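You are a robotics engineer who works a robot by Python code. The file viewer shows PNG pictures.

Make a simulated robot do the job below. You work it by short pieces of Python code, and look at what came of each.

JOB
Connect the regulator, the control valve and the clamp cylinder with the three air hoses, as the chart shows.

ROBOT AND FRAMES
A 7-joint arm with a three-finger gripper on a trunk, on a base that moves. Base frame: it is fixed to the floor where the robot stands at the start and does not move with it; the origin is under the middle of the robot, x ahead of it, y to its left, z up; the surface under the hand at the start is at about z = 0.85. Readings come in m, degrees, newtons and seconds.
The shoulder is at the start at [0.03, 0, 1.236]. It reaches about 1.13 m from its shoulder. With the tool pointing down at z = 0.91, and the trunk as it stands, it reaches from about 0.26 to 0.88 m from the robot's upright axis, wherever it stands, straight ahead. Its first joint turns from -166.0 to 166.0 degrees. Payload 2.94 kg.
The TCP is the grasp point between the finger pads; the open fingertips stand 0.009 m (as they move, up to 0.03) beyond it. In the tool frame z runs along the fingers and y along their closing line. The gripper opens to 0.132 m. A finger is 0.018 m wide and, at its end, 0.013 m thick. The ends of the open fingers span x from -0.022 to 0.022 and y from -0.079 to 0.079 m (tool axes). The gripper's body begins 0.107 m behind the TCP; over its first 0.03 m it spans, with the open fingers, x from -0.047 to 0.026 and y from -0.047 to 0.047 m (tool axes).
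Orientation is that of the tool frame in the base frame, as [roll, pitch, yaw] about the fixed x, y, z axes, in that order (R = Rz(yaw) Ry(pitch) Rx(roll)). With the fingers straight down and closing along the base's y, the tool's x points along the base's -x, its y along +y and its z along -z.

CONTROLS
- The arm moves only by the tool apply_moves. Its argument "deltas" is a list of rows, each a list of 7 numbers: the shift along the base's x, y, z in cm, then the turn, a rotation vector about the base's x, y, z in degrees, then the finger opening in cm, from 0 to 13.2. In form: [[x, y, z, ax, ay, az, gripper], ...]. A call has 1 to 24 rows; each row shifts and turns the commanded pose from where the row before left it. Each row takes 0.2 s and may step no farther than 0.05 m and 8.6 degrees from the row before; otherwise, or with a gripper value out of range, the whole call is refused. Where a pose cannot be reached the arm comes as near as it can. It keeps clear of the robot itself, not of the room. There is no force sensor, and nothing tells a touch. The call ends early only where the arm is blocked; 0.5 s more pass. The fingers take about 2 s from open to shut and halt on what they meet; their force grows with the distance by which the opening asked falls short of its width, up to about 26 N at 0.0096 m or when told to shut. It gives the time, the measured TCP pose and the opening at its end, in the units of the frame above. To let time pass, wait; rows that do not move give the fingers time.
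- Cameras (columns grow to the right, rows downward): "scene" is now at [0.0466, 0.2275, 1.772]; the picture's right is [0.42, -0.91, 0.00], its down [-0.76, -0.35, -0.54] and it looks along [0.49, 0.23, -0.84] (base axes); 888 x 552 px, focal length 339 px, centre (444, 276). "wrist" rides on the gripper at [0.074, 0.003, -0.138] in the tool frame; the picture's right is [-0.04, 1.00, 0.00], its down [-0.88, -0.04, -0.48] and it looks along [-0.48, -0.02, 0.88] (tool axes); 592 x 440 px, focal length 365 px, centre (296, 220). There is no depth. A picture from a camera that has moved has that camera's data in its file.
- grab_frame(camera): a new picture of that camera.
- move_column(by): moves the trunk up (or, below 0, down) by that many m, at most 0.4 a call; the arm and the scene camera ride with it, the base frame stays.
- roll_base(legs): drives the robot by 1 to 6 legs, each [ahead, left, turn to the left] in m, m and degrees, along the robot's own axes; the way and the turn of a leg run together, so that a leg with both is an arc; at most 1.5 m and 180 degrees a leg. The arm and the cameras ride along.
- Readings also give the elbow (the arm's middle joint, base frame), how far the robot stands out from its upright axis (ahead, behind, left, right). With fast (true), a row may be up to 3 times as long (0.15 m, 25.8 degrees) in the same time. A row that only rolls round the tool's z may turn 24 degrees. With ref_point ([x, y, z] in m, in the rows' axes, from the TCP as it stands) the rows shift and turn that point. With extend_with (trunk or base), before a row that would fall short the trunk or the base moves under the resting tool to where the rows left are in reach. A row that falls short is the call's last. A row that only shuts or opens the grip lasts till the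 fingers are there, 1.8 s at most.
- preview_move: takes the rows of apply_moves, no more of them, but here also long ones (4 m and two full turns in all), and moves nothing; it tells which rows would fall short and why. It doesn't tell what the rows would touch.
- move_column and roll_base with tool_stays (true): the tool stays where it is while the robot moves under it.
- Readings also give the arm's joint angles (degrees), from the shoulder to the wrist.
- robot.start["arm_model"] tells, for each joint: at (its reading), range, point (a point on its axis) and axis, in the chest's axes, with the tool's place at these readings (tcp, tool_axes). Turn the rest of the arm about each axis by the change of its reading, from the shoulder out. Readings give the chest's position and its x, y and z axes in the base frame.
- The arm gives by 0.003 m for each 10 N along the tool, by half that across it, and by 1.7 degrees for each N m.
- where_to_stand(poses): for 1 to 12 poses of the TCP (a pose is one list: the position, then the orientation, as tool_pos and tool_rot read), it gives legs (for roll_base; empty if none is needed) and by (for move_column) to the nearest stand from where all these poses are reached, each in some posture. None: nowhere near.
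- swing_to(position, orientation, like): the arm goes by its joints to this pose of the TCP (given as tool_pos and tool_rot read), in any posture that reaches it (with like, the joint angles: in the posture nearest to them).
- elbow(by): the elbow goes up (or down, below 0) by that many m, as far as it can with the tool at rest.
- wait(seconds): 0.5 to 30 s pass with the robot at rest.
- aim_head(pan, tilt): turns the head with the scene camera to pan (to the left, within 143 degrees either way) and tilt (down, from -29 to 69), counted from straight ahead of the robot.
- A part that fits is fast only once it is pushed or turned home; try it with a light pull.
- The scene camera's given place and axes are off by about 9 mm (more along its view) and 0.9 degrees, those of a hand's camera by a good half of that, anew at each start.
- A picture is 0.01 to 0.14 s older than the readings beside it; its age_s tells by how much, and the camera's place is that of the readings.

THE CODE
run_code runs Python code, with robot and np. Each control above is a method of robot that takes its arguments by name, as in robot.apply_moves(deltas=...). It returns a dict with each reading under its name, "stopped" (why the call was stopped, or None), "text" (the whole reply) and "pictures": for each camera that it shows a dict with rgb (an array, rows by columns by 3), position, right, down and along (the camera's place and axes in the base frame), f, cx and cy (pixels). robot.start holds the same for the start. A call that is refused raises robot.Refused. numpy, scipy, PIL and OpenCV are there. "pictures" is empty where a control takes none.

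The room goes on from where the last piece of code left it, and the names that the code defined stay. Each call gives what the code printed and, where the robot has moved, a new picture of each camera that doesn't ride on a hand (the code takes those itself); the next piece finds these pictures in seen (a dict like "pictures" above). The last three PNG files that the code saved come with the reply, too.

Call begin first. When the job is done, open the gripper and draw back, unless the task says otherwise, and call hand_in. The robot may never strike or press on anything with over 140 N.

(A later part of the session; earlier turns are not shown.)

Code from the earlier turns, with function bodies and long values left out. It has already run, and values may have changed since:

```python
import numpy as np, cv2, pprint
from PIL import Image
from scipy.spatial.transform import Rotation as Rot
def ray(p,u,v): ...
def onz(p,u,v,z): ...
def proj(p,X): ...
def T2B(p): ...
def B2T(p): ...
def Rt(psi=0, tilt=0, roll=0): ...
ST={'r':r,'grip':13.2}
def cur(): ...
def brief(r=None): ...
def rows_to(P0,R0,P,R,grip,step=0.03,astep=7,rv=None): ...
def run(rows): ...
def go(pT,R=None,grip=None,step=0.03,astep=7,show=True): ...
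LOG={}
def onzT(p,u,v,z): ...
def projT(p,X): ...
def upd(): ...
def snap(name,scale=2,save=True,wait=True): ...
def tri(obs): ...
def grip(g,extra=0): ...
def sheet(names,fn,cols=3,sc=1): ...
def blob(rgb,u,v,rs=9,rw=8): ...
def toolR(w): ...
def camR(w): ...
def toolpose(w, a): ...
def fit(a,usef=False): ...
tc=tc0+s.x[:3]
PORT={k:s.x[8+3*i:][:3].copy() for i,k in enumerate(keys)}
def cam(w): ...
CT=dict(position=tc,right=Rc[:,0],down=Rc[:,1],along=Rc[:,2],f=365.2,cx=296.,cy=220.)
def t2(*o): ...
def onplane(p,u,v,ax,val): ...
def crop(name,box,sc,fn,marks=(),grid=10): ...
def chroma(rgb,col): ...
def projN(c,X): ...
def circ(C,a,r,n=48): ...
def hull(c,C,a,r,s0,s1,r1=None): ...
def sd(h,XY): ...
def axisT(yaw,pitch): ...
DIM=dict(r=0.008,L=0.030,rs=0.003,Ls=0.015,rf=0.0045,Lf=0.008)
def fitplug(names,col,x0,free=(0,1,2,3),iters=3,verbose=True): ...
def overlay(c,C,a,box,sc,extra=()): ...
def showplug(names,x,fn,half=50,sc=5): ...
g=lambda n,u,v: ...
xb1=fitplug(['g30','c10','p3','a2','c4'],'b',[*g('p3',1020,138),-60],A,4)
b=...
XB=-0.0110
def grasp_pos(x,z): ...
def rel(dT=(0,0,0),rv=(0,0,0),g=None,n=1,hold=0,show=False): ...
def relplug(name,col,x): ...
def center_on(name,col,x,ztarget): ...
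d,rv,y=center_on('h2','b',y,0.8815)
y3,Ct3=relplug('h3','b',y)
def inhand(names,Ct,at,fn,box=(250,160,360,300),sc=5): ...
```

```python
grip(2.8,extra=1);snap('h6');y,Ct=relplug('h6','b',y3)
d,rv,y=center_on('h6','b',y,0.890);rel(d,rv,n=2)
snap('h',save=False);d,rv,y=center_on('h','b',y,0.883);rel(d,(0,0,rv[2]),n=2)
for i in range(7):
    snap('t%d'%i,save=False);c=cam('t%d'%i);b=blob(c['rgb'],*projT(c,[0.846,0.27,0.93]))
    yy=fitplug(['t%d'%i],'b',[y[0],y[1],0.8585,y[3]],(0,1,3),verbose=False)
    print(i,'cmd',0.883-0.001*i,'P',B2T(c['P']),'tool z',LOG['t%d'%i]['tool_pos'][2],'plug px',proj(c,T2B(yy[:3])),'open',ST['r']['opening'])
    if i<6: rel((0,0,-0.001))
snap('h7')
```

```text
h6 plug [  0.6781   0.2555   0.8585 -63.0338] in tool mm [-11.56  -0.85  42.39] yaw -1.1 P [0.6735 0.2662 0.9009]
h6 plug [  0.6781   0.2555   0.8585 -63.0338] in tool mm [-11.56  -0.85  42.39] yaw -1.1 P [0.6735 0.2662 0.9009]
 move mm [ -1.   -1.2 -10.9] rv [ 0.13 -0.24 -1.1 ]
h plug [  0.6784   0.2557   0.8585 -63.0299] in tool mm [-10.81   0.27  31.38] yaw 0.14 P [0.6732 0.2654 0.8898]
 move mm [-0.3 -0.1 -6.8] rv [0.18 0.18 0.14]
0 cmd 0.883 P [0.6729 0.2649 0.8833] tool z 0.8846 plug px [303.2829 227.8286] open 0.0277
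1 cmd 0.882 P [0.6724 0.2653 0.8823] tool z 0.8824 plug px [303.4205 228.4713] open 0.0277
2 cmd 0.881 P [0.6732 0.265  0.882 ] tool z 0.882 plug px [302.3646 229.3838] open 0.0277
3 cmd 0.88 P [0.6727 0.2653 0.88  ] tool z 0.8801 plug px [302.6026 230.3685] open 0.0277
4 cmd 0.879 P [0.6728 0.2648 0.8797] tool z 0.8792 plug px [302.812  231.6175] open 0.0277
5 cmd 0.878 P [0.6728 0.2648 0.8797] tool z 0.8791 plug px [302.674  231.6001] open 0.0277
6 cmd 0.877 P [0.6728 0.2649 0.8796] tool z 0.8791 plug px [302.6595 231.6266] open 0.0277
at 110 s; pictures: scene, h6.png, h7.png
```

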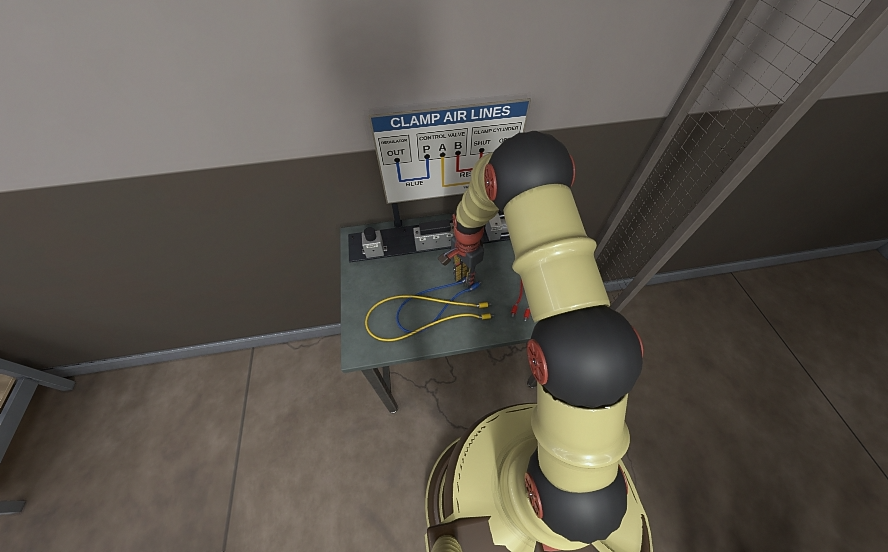

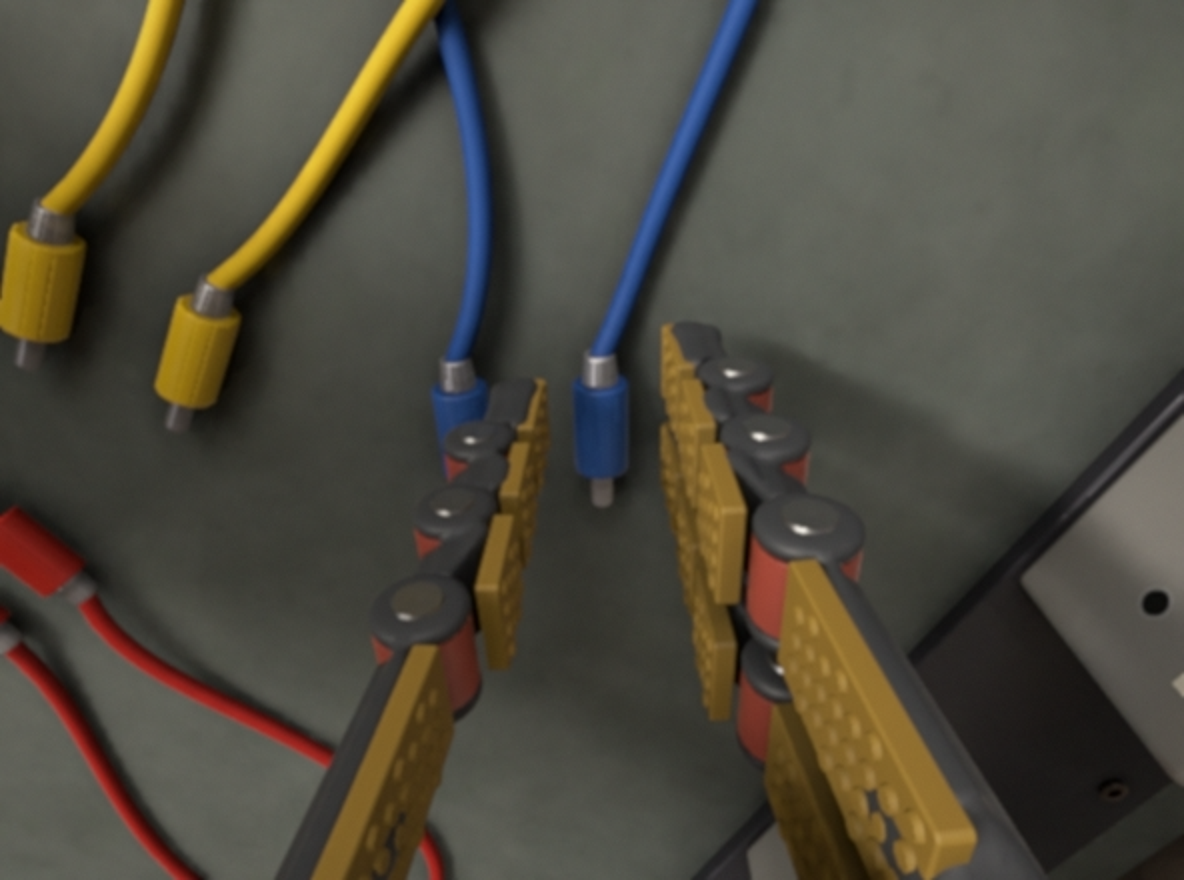

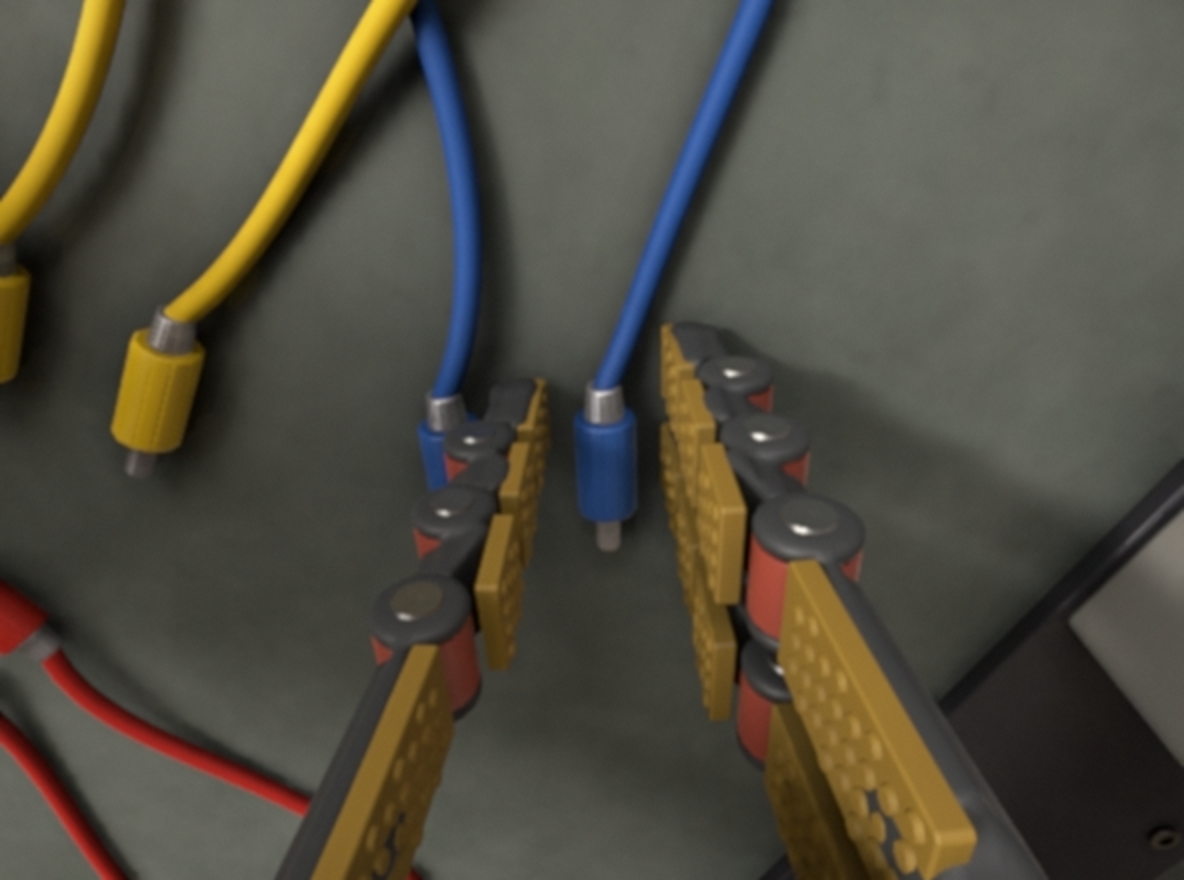

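```python
rel((0,0,0.0017));snap('k0',save=False);brief()
grip(0,extra=3);snap('k1',save=False);brief()
rel((0,0,0.003));snap('k2',save=False);brief()
rel((0,0,0.004));snap('k3',save=False);brief()
rel((0,0,0.01));snap('k4',save=False);brief()
inhand(['k0','k1','k2','k3','k4'],[-0.0107,0.0006,0.0222],[-1,0,0],'o.png',box=(265,160,345,300),sc=4)
```

```text
t 110.7 T [0.6731 0.2649 0.8791] psi,tilt,roll [-62.9   0.1   0. ] open 0.0277 J [-1.2, 32.8, 30.6, 86.4, 0.0, 29.9, 64.1] stop None
t 113.4 T [0.6734 0.2646 0.8787] psi,tilt,roll [-62.9   0.1  -0.1] open 0.0147 J [-1.2, 32.9, 30.6, 86.3, -0.2, 29.9, 64.3] stop None
t 114.5 T [0.6739 0.2643 0.8813] psi,tilt,roll [-62.9   0.1  -0.1] open 0.0147 J [-1.2, 32.5, 30.5, 86.5, -0.2, 30.1, 64.3] stop None
t 115.6 T [0.674  0.2645 0.8858] psi,tilt,roll [-62.9   0.1  -0.1] open 0.0147 J [-1.2, 32.2, 30.4, 86.6, -0.2, 30.5, 64.3] stop None
t 116.9 T [0.6728 0.2647 0.8971] psi,tilt,roll [-62.9   0.1  -0.1] open 0.0147 J [-1.2, 31.2, 30.1, 87.1, -0.2, 31.3, 64.3] stop None
at 117 s; pictures: scene, o.png
```

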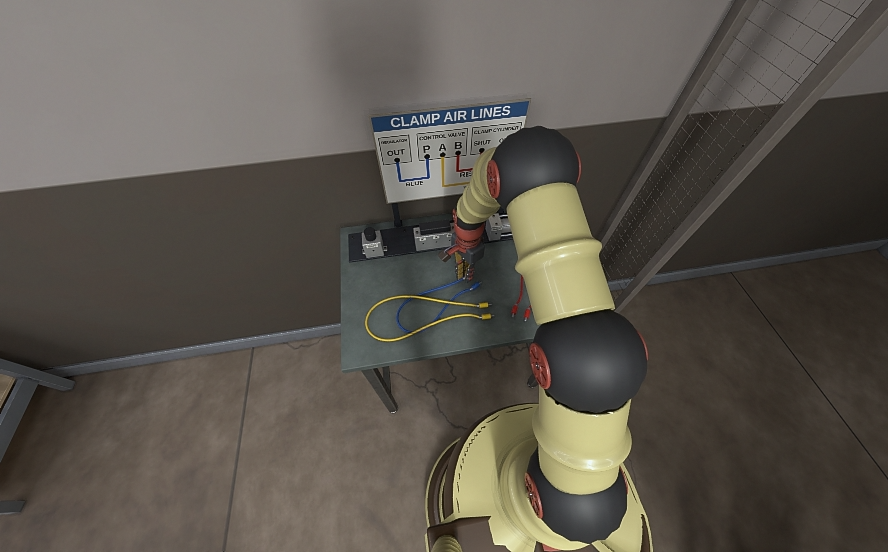

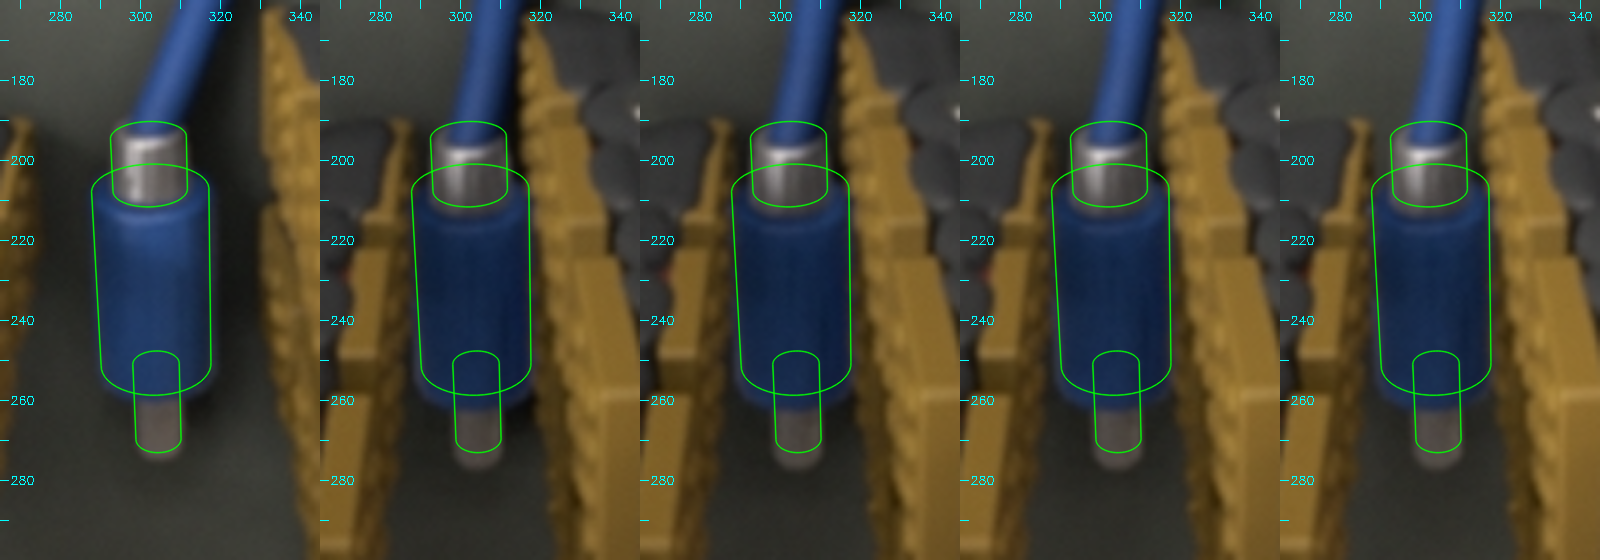

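```python
PSI=-0.5
go([0.69,0.28,0.925],Rt(-55,0),step=0.015)
go([0.745,0.42,0.925],Rt(-25,0),step=0.02,astep=5)
go([0.745,0.5444,0.917],Rt(PSI,0),step=0.02,astep=5)
snap('m1');brief()
inhand(['k4','m1'],[-0.0122,0.0006,0.0217],[-1,0,0],'o.png',box=(250,160,360,340),sc=5)
```

```text
t 117.8 T [0.6914 0.2791 0.9236] psi,tilt,roll [-55.3   0.1  -0.1] open 0.0147 J [-2.6, 30.7, 28.2, 85.5, 0.0, 35.3, 57.8] stop None
t 120.0 T [0.7446 0.4198 0.9257] psi,tilt,roll [-24.6  -0.3   0.7] open 0.0147 J [-14.0, 39.7, 23.6, 73.7, 1.0, 42.5, 37.8] stop None
t 121.9 T [0.745  0.544  0.9172] psi,tilt,roll [-0.5 -0.1 -0.2] open 0.0147 J [-24.0, 46.3, 20.6, 65.8, -0.2, 47.0, 24.7] stop None
t 122.4 T [0.7451 0.5443 0.9173] psi,tilt,roll [-0.6 -0.  -0.1] open 0.0147 J [-24.0, 46.3, 20.6, 65.8, -0.2, 47.0, 24.8] stop None
at 122 s; pictures: scene, m1.png, o.png
```

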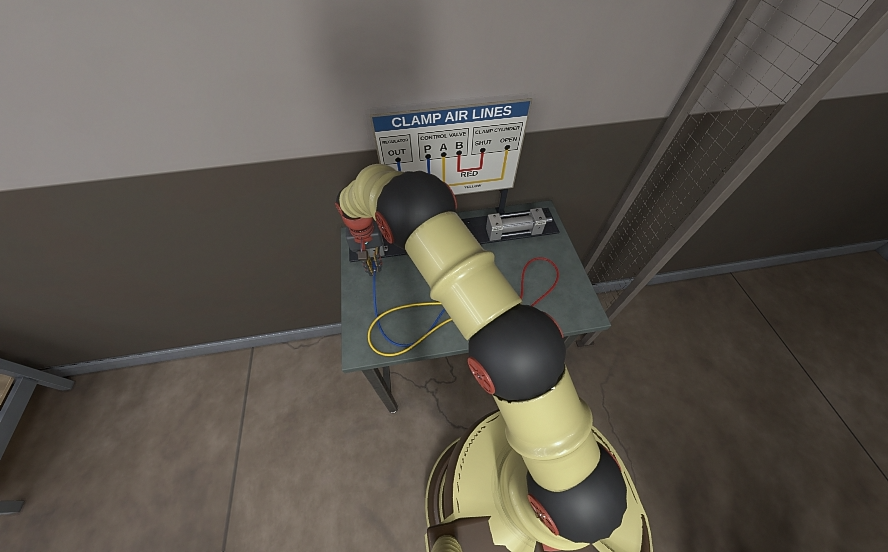

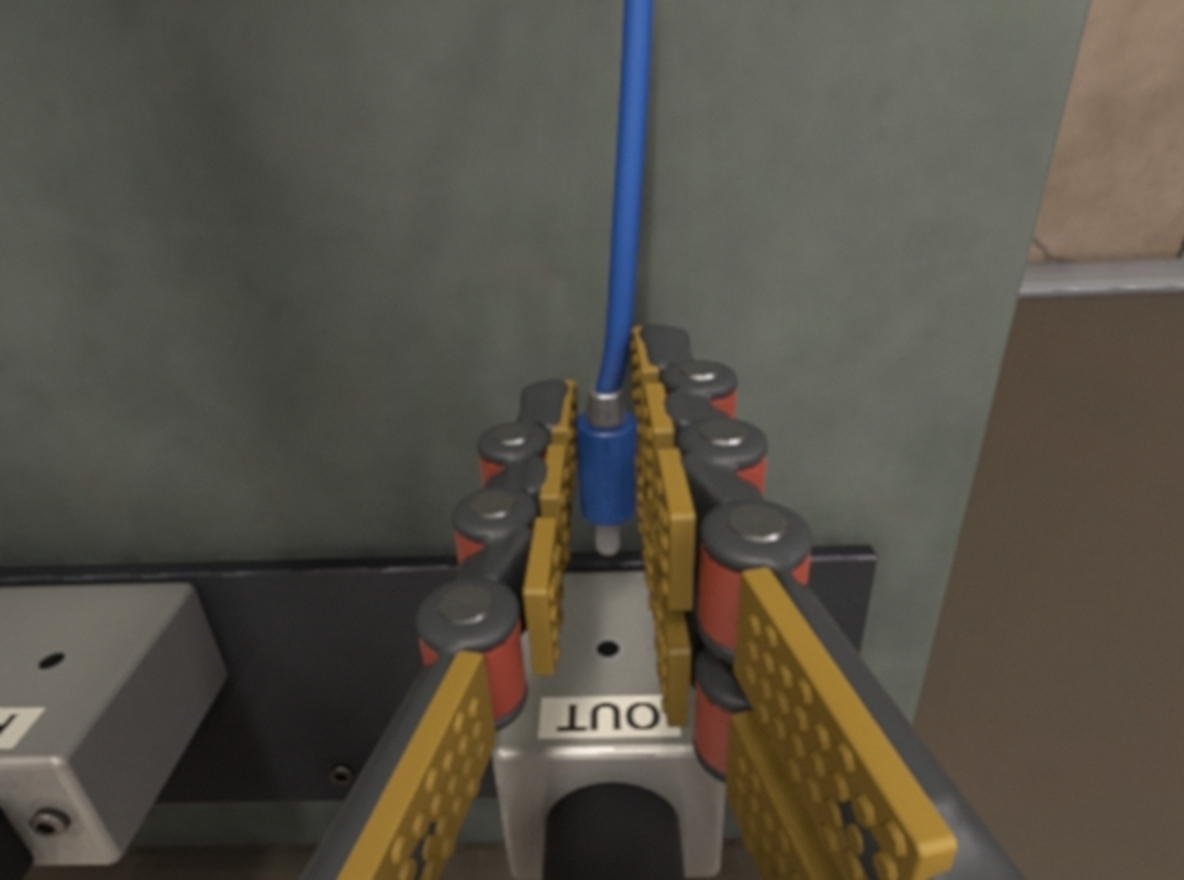

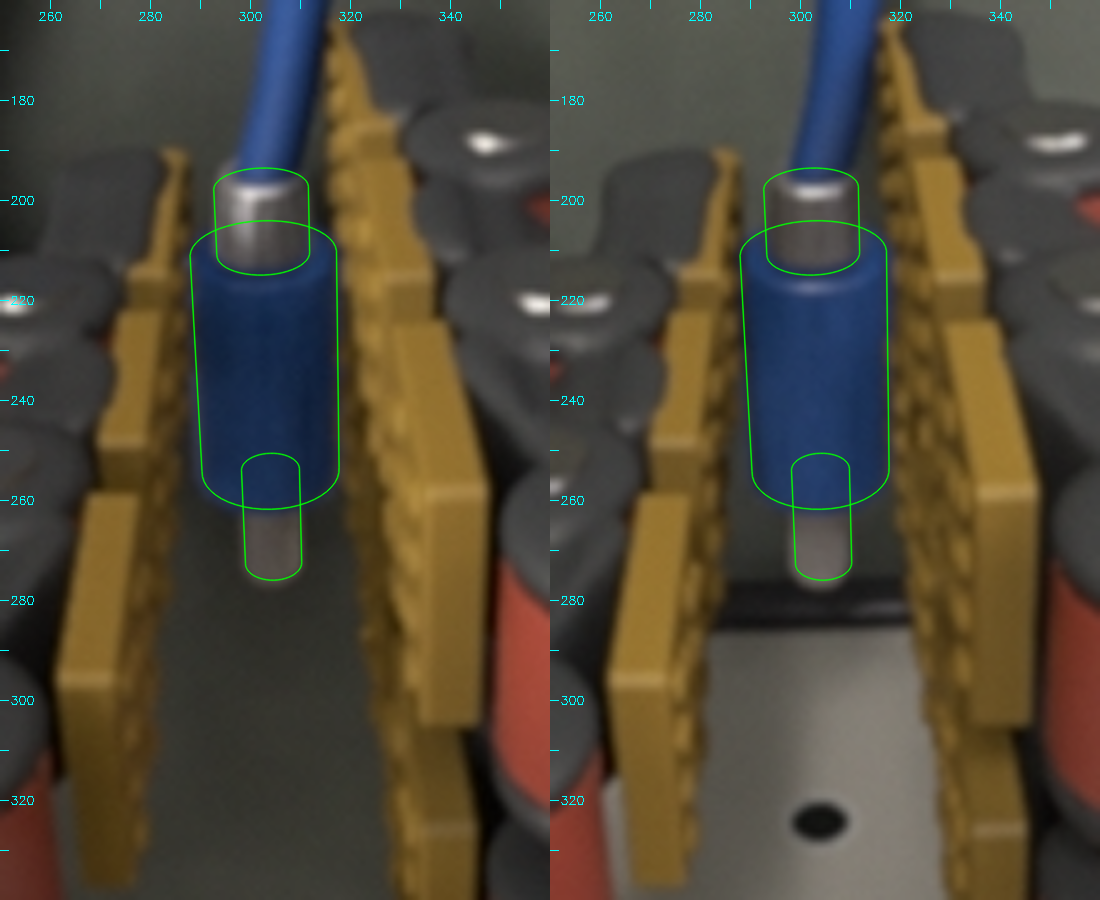

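```python
AX=np.array([np.cos(np.radians(PSI)),np.sin(np.radians(PSI)),0]);LF=np.array([-AX[1],AX[0],0]);UP=np.array([0,0,1.])
def holeinfo(name,k,rw=8):
    c=cam(name);X=T2B(PORT[k]);uv=proj(c,X);b=blob(c['rgb'],*uv,rs=4,rw=rw)
    Xt=c['R'].T@(X-c['P'])
    if b is None:
        print(name,'no blob; by pose',np.round(Xt*1000,2),'P',B2T(c['P']));return Xt
    d=ray(CT,*b);Xi=tc+d*((Xt-tc)@d)
    print(name,'px',np.round(b,2),'pose',np.round(Xt*1000,2),'img',np.round(Xi*1000,2),'P',B2T(c['P']),'tilt',np.round(np.degrees(np.arcsin(-c['R'][2,0])),2))
    return Xi
Xi=holeinfo('m1','OUT')
for i in range(4):
    rel(AX*0.007);snap('m%d'%(i+2),save=False);Xi=holeinfo('m%d'%(i+2),'OUT')
inhand(['m4','m5'],[-0.0124,0.0006,0.0217],[-1,0,0],'o.png',box=(270,230,340,320),sc=10)
```

```text
m1 px [304.16 324.43] pose [-72.78   0.61  22.59] img [-73.95  -0.74  21.41] P [0.7453 0.5446 0.9178] tilt 0.03
m2 px [304.44 314.95] pose [-67.06   0.03  21.82] img [-67.02  -0.37  21.84] P [0.751  0.5451 0.917 ] tilt -0.01
m3 px [303.64 305.18] pose [-59.84  -0.49  21.72] img [-59.69  -0.63  21.86] P [0.7583 0.5456 0.917 ] tilt -0.03
m4 px [304.2  295.07] pose [-51.41   0.47  21.52] img [-51.79  -0.1   21.19] P [0.7667 0.5445 0.9167] tilt -0.01
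m5 px [302.98 284.78] pose [-44.43  -0.23  21.48] img [-44.67  -0.56  21.29] P [0.7737 0.5451 0.9167] tilt -0.03
at 128 s; pictures: scene, o.png
```

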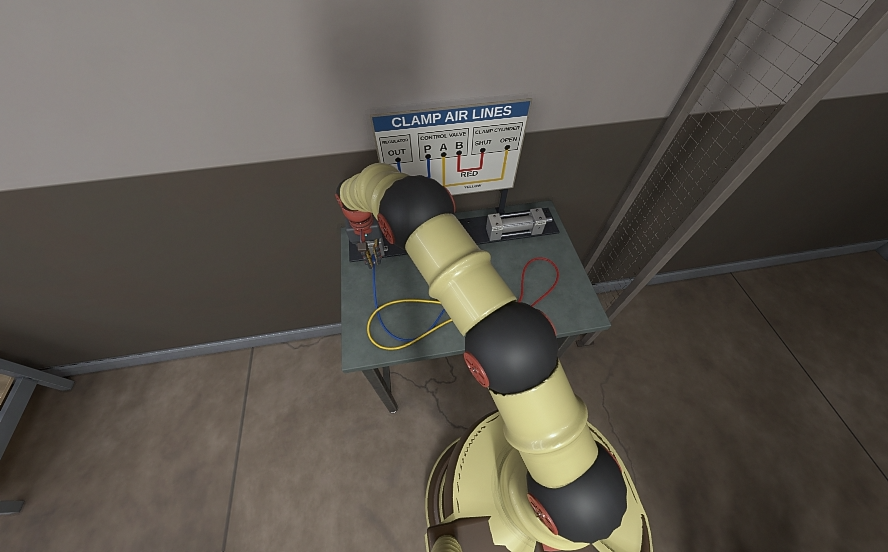

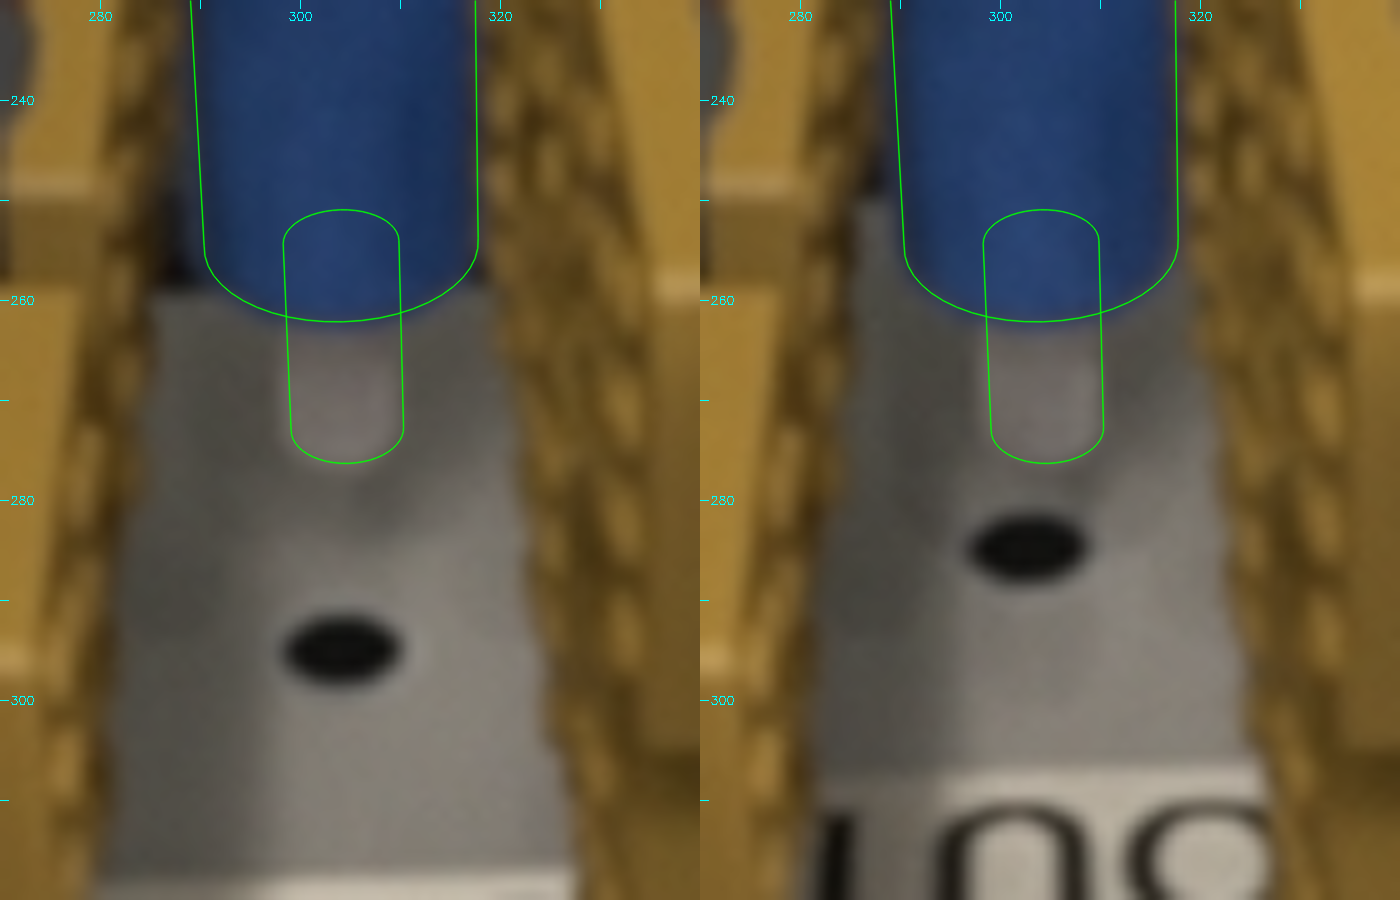

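```python
rel(AX*0.003-LF*0.0007);snap('n0',save=False);holeinfo('n0','OUT',rw=8)
for i in range(1,5):
    rel(AX*0.002);snap('n%d'%i,save=False);holeinfo('n%d'%i,'OUT');print(ST['r']['opening'])
def strip(names,fn,box=(275,225,335,325),sc=6):
    Image.fromarray(np.hstack([crop(n,box,sc,None) for n in names])).save(fn)
strip(['n0','n1','n2','n3','n4'],'o.png')
```

```text
n0 px [304.84 280.71] pose [-42.13   0.59  21.89] img [-42.3    0.52  21.76] P [0.776  0.5443 0.9171] tilt -0.05
n1 no blob; by pose [-40.27   0.91  20.95] P [0.7778 0.544  0.9162]
0.0147
n2 px [303.53 277.31] pose [-37.86  -0.02  20.94] img [-38.79  -0.11  20.22] P [0.7802 0.5448 0.9162] tilt -0.01
0.0147
n3 no blob; by pose [-35.69   0.46  20.87] P [0.7824 0.5444 0.9161]
0.0147
n4 px [305.8  269.58] pose [-35.18   0.8   21.07] img [-34.67   1.23  21.45] P [0.783  0.544  0.9164] tilt -0.13
0.0147
at 133 s; pictures: scene, o.png
```

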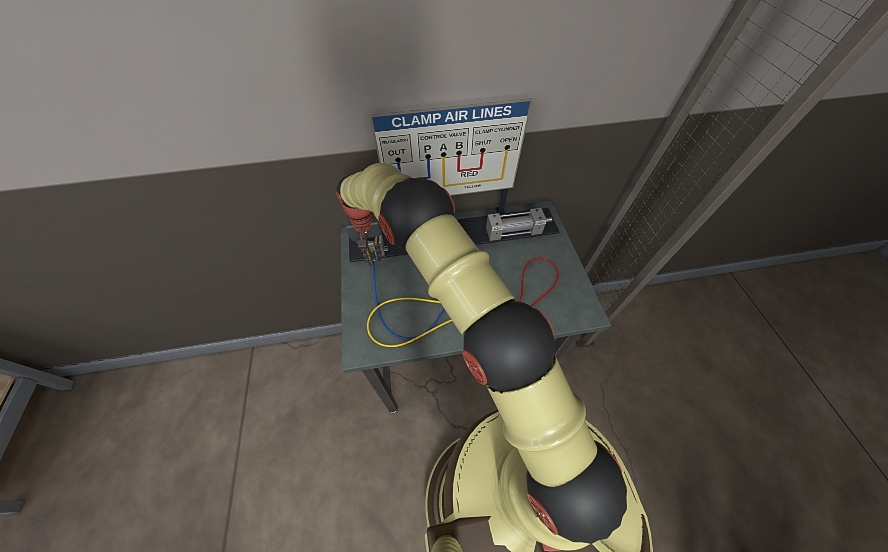

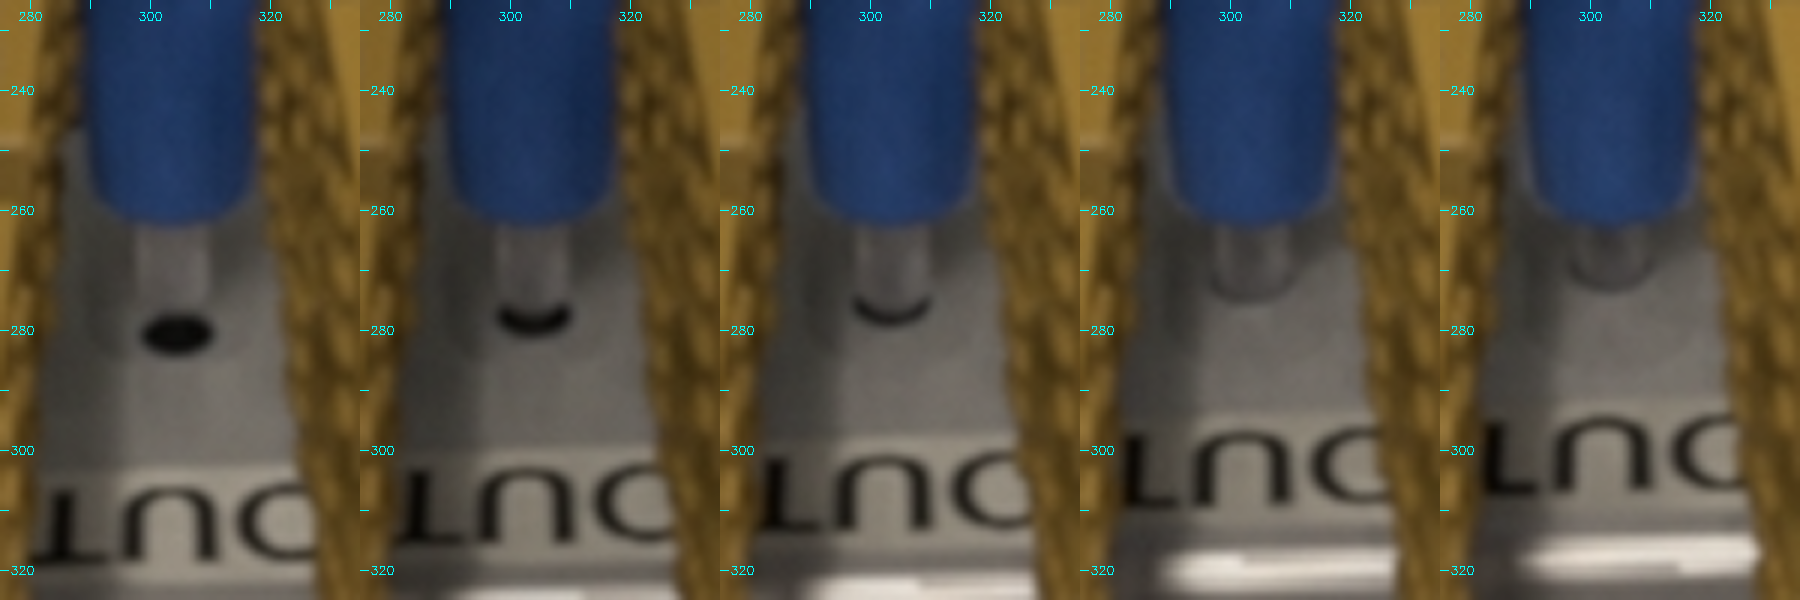

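```python
def prog(name,k):
    c=cam(name);Xt=c['R'].T@(T2B(PORT[k])-c['P'])
    print(name,'port in tool',np.round(Xt*1000,2),'tilt',np.round(np.degrees(np.arcsin(-c['R'][2,0])),2),'open',LOG[name]['opening']);return Xt
for i in range(5,10):
    rel(AX*0.002);snap('n%d'%i,save=False);prog('n%d'%i,'OUT')
strip(['n5','n6','n7','n8','n9'],'o.png',box=(275,185,335,325))
```

```text
n5 port in tool [-33.3    0.95  20.97] tilt -0.24 open 0.0147
n6 port in tool [-30.94   0.19  21.02] tilt -0.31 open 0.0147
n7 port in tool [-30.38   0.48  21.78] tilt -0.28 open 0.0147
n8 port in tool [-29.22   0.71  20.64] tilt -0.49 open 0.0147
n9 port in tool [-28.95   1.05  20.97] tilt -0.57 open 0.0147
at 138 s; pictures: scene, o.png
```

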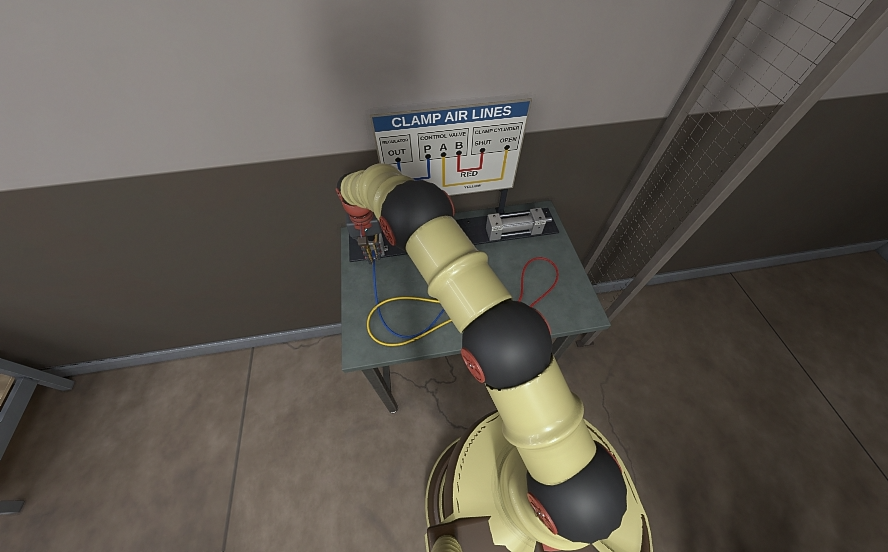

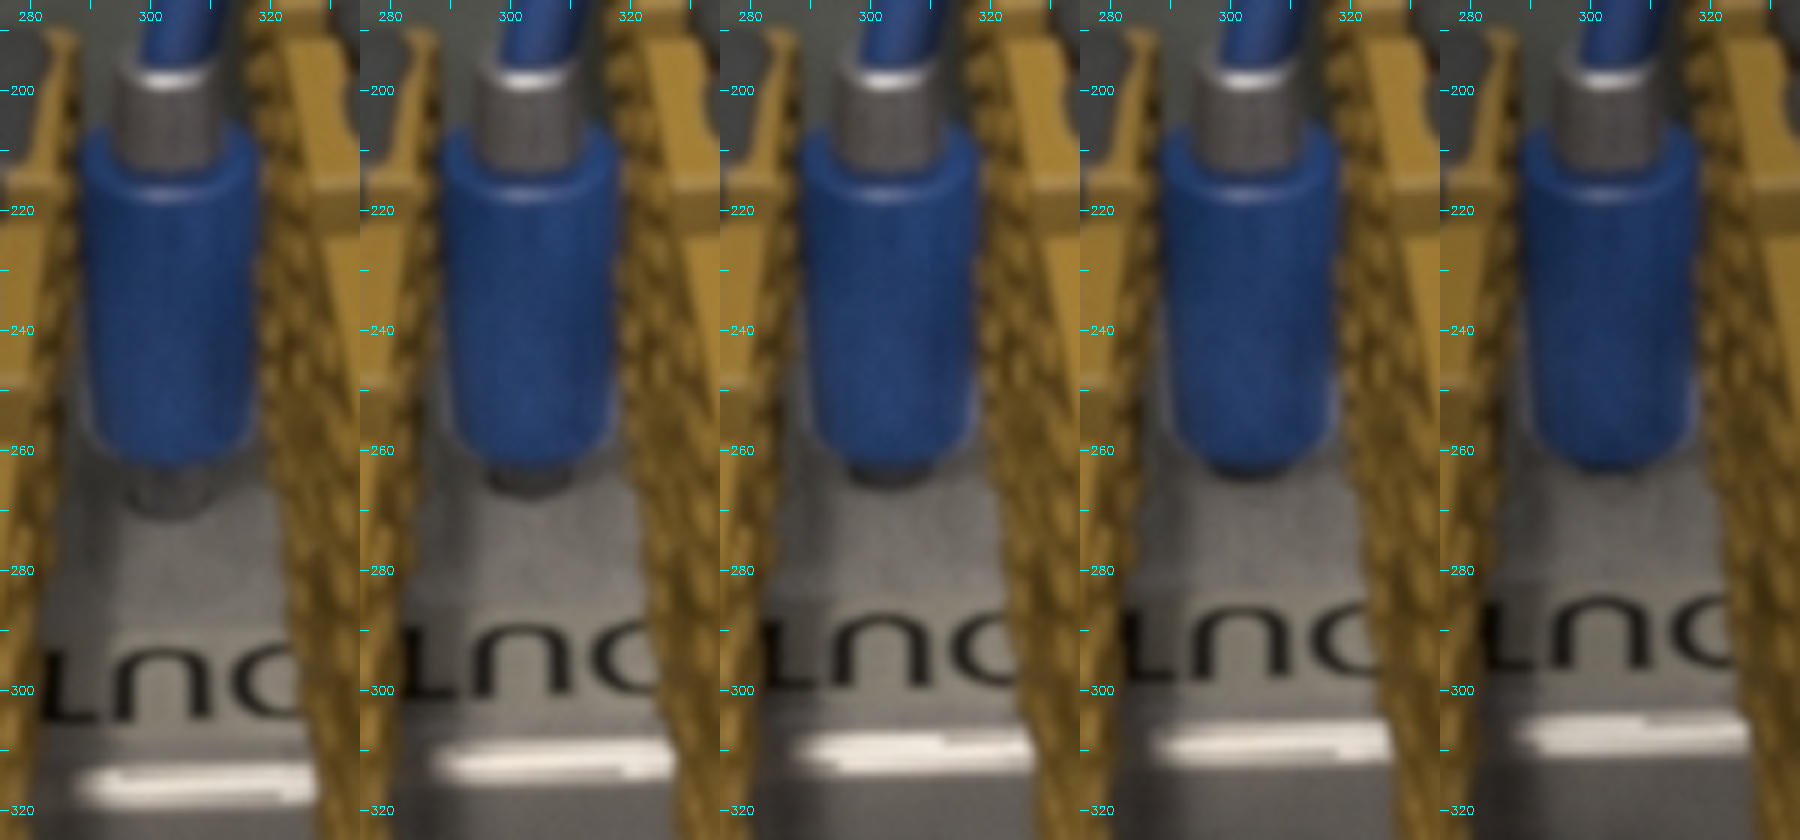

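```python
for i in range(10,13):
    rel(AX*0.002);snap('n%d'%i,save=False);prog('n%d'%i,'OUT')
strip(['n9','n10','n11','n12'],'o.png',box=(275,185,335,325))
```

```text
n10 port in tool [-25.51   1.25  21.62] tilt -0.45 open 0.0147
n11 port in tool [-25.06   1.51  20.56] tilt -0.77 open 0.0147
n12 port in tool [-24.94   1.08  20.82] tilt -0.87 open 0.0147
at 141 s; pictures: scene, o.png
```

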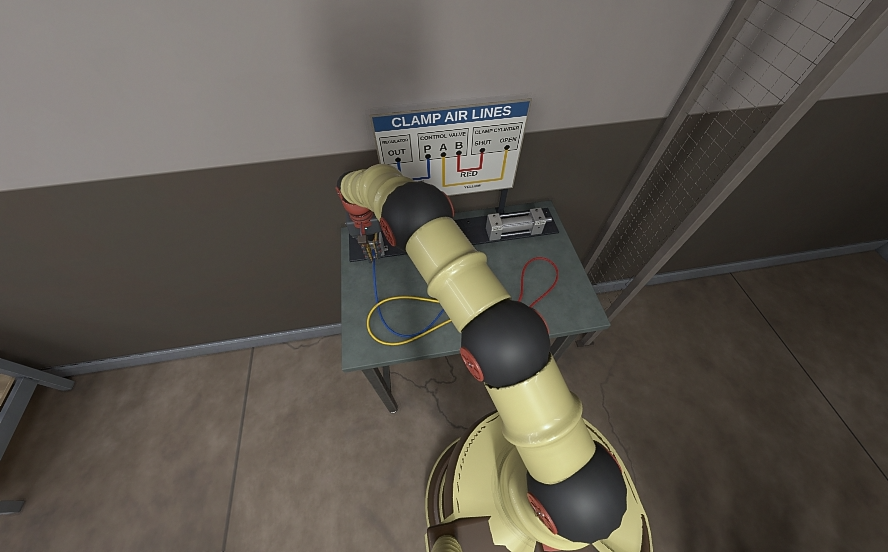

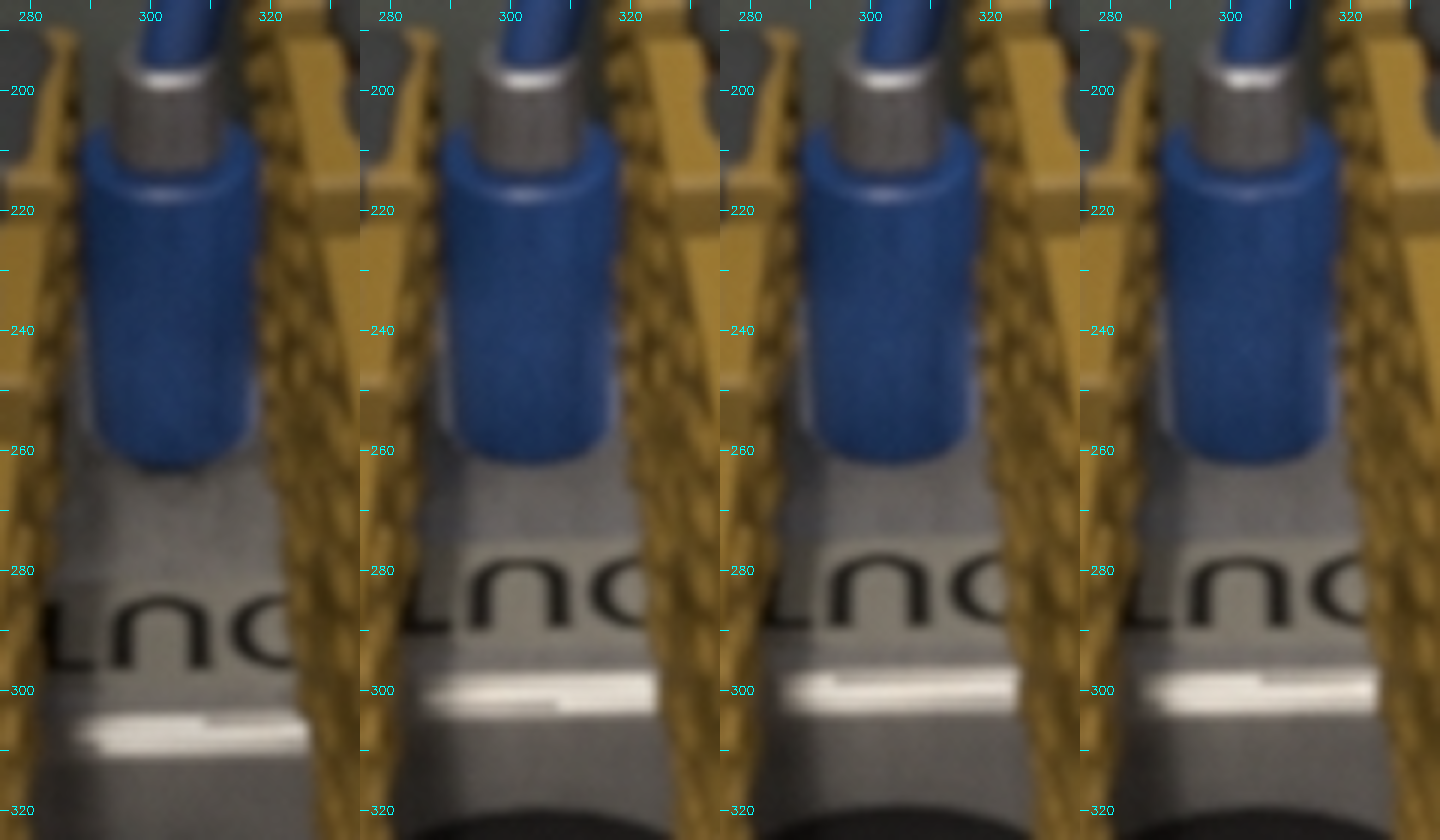

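```python
rel(-AX*0.0045);snap('q0',save=False);prog('q0','OUT')
rel(-AX*0.0023);snap('q1',save=False);prog('q1','OUT')
rel(-AX*0.002);snap('q2',save=False);prog('q2','OUT')
rel(AX*0.0025);snap('q3',save=False);prog('q3','OUT')
strip(['n12','q0','q1','q2','q3'],'o.png',box=(275,185,335,325))
```

```text
q0 port in tool [-24.4    0.37  20.78] tilt -0.52 open 0.0147
q1 port in tool [-24.12   1.    21.18] tilt -0.11 open 0.0147
q2 port in tool [-24.75   0.29  21.64] tilt 0.1 open 0.0147
q3 port in tool [-24.31   0.26  21.91] tilt -0.06 open 0.0147
at 145 s; pictures: scene, o.png
```

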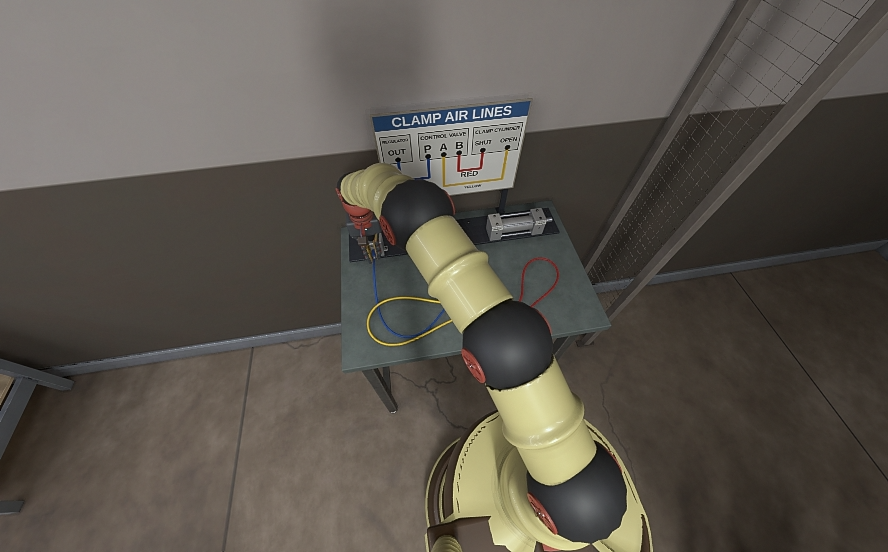

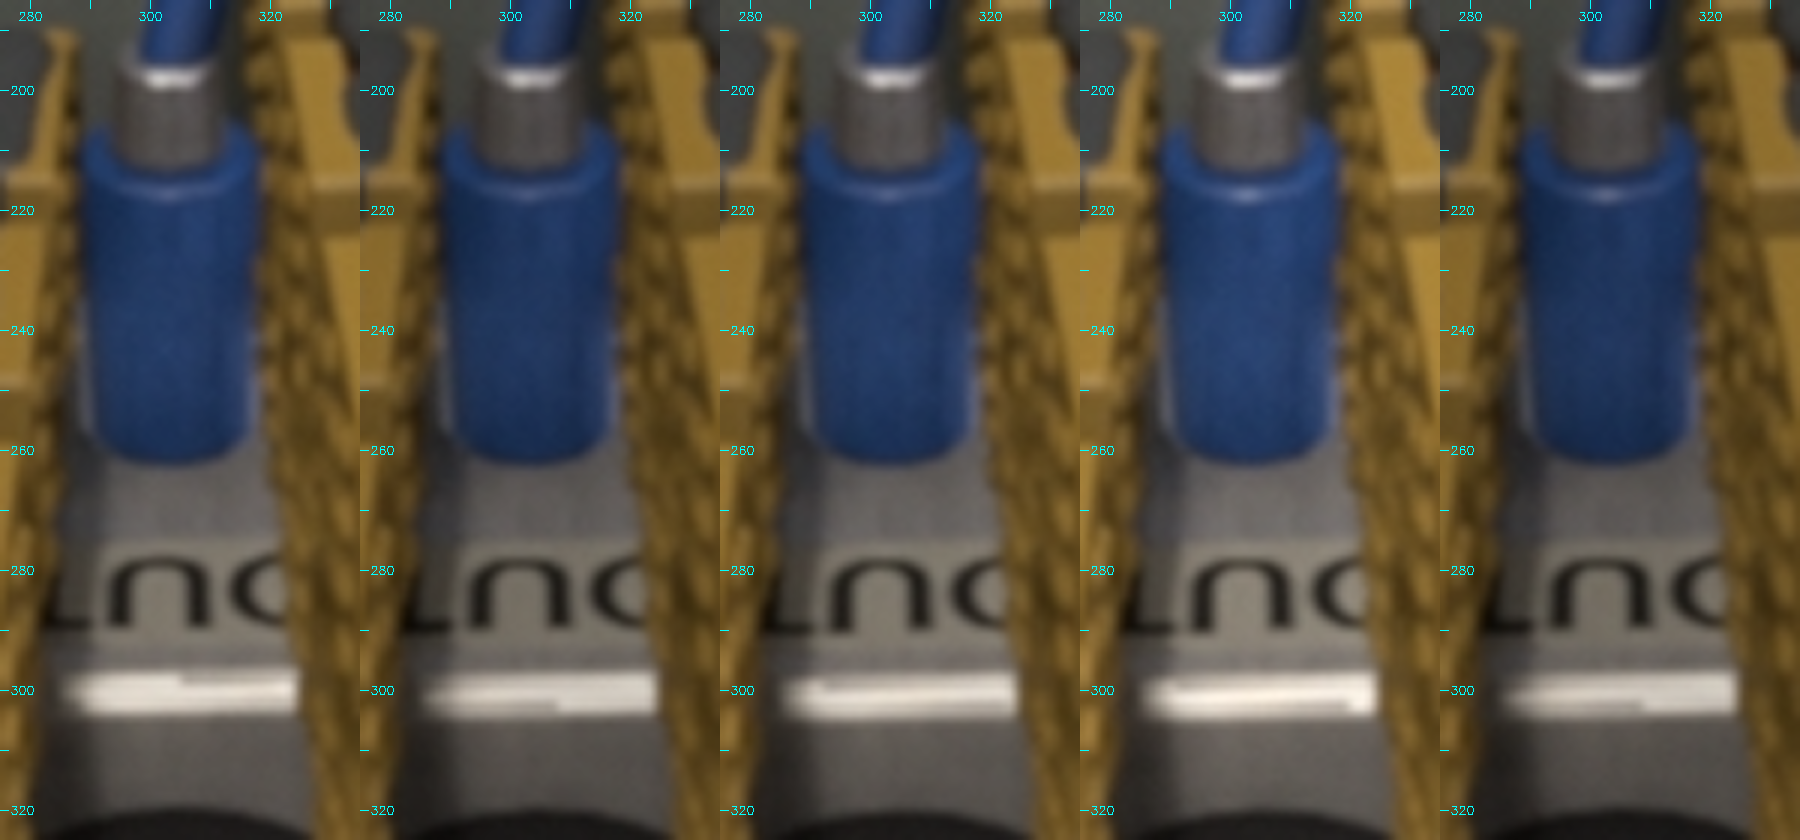

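```python
def release():
    grip(2.6,extra=1);rel(-AX*0.004+UP*0.006);rel(-AX*0.004+UP*0.04,n=2)
release();snap('r0');brief()
go([0.60,0.40,1.10],Rt(0,-15),grip=13.2);snap('r1')
```

```text
t 148.9 T [0.7857 0.5445 0.9619] psi,tilt,roll [-0.5 -0.1 -0.1] open 0.0265 J [-22.6, 48.9, 16.3, 59.7, -0.2, 54.8, 23.3] stop None
t 151.5 T [0.6    0.3988 1.1013] psi,tilt,roll [ -0.  -14.7  -0.2] open 0.132 J [-14.1, 18.8, 21.5, 88.6, 3.7, 65.2, 12.2] stop None
at 152 s; pictures: scene, r0.png, r1.png
```

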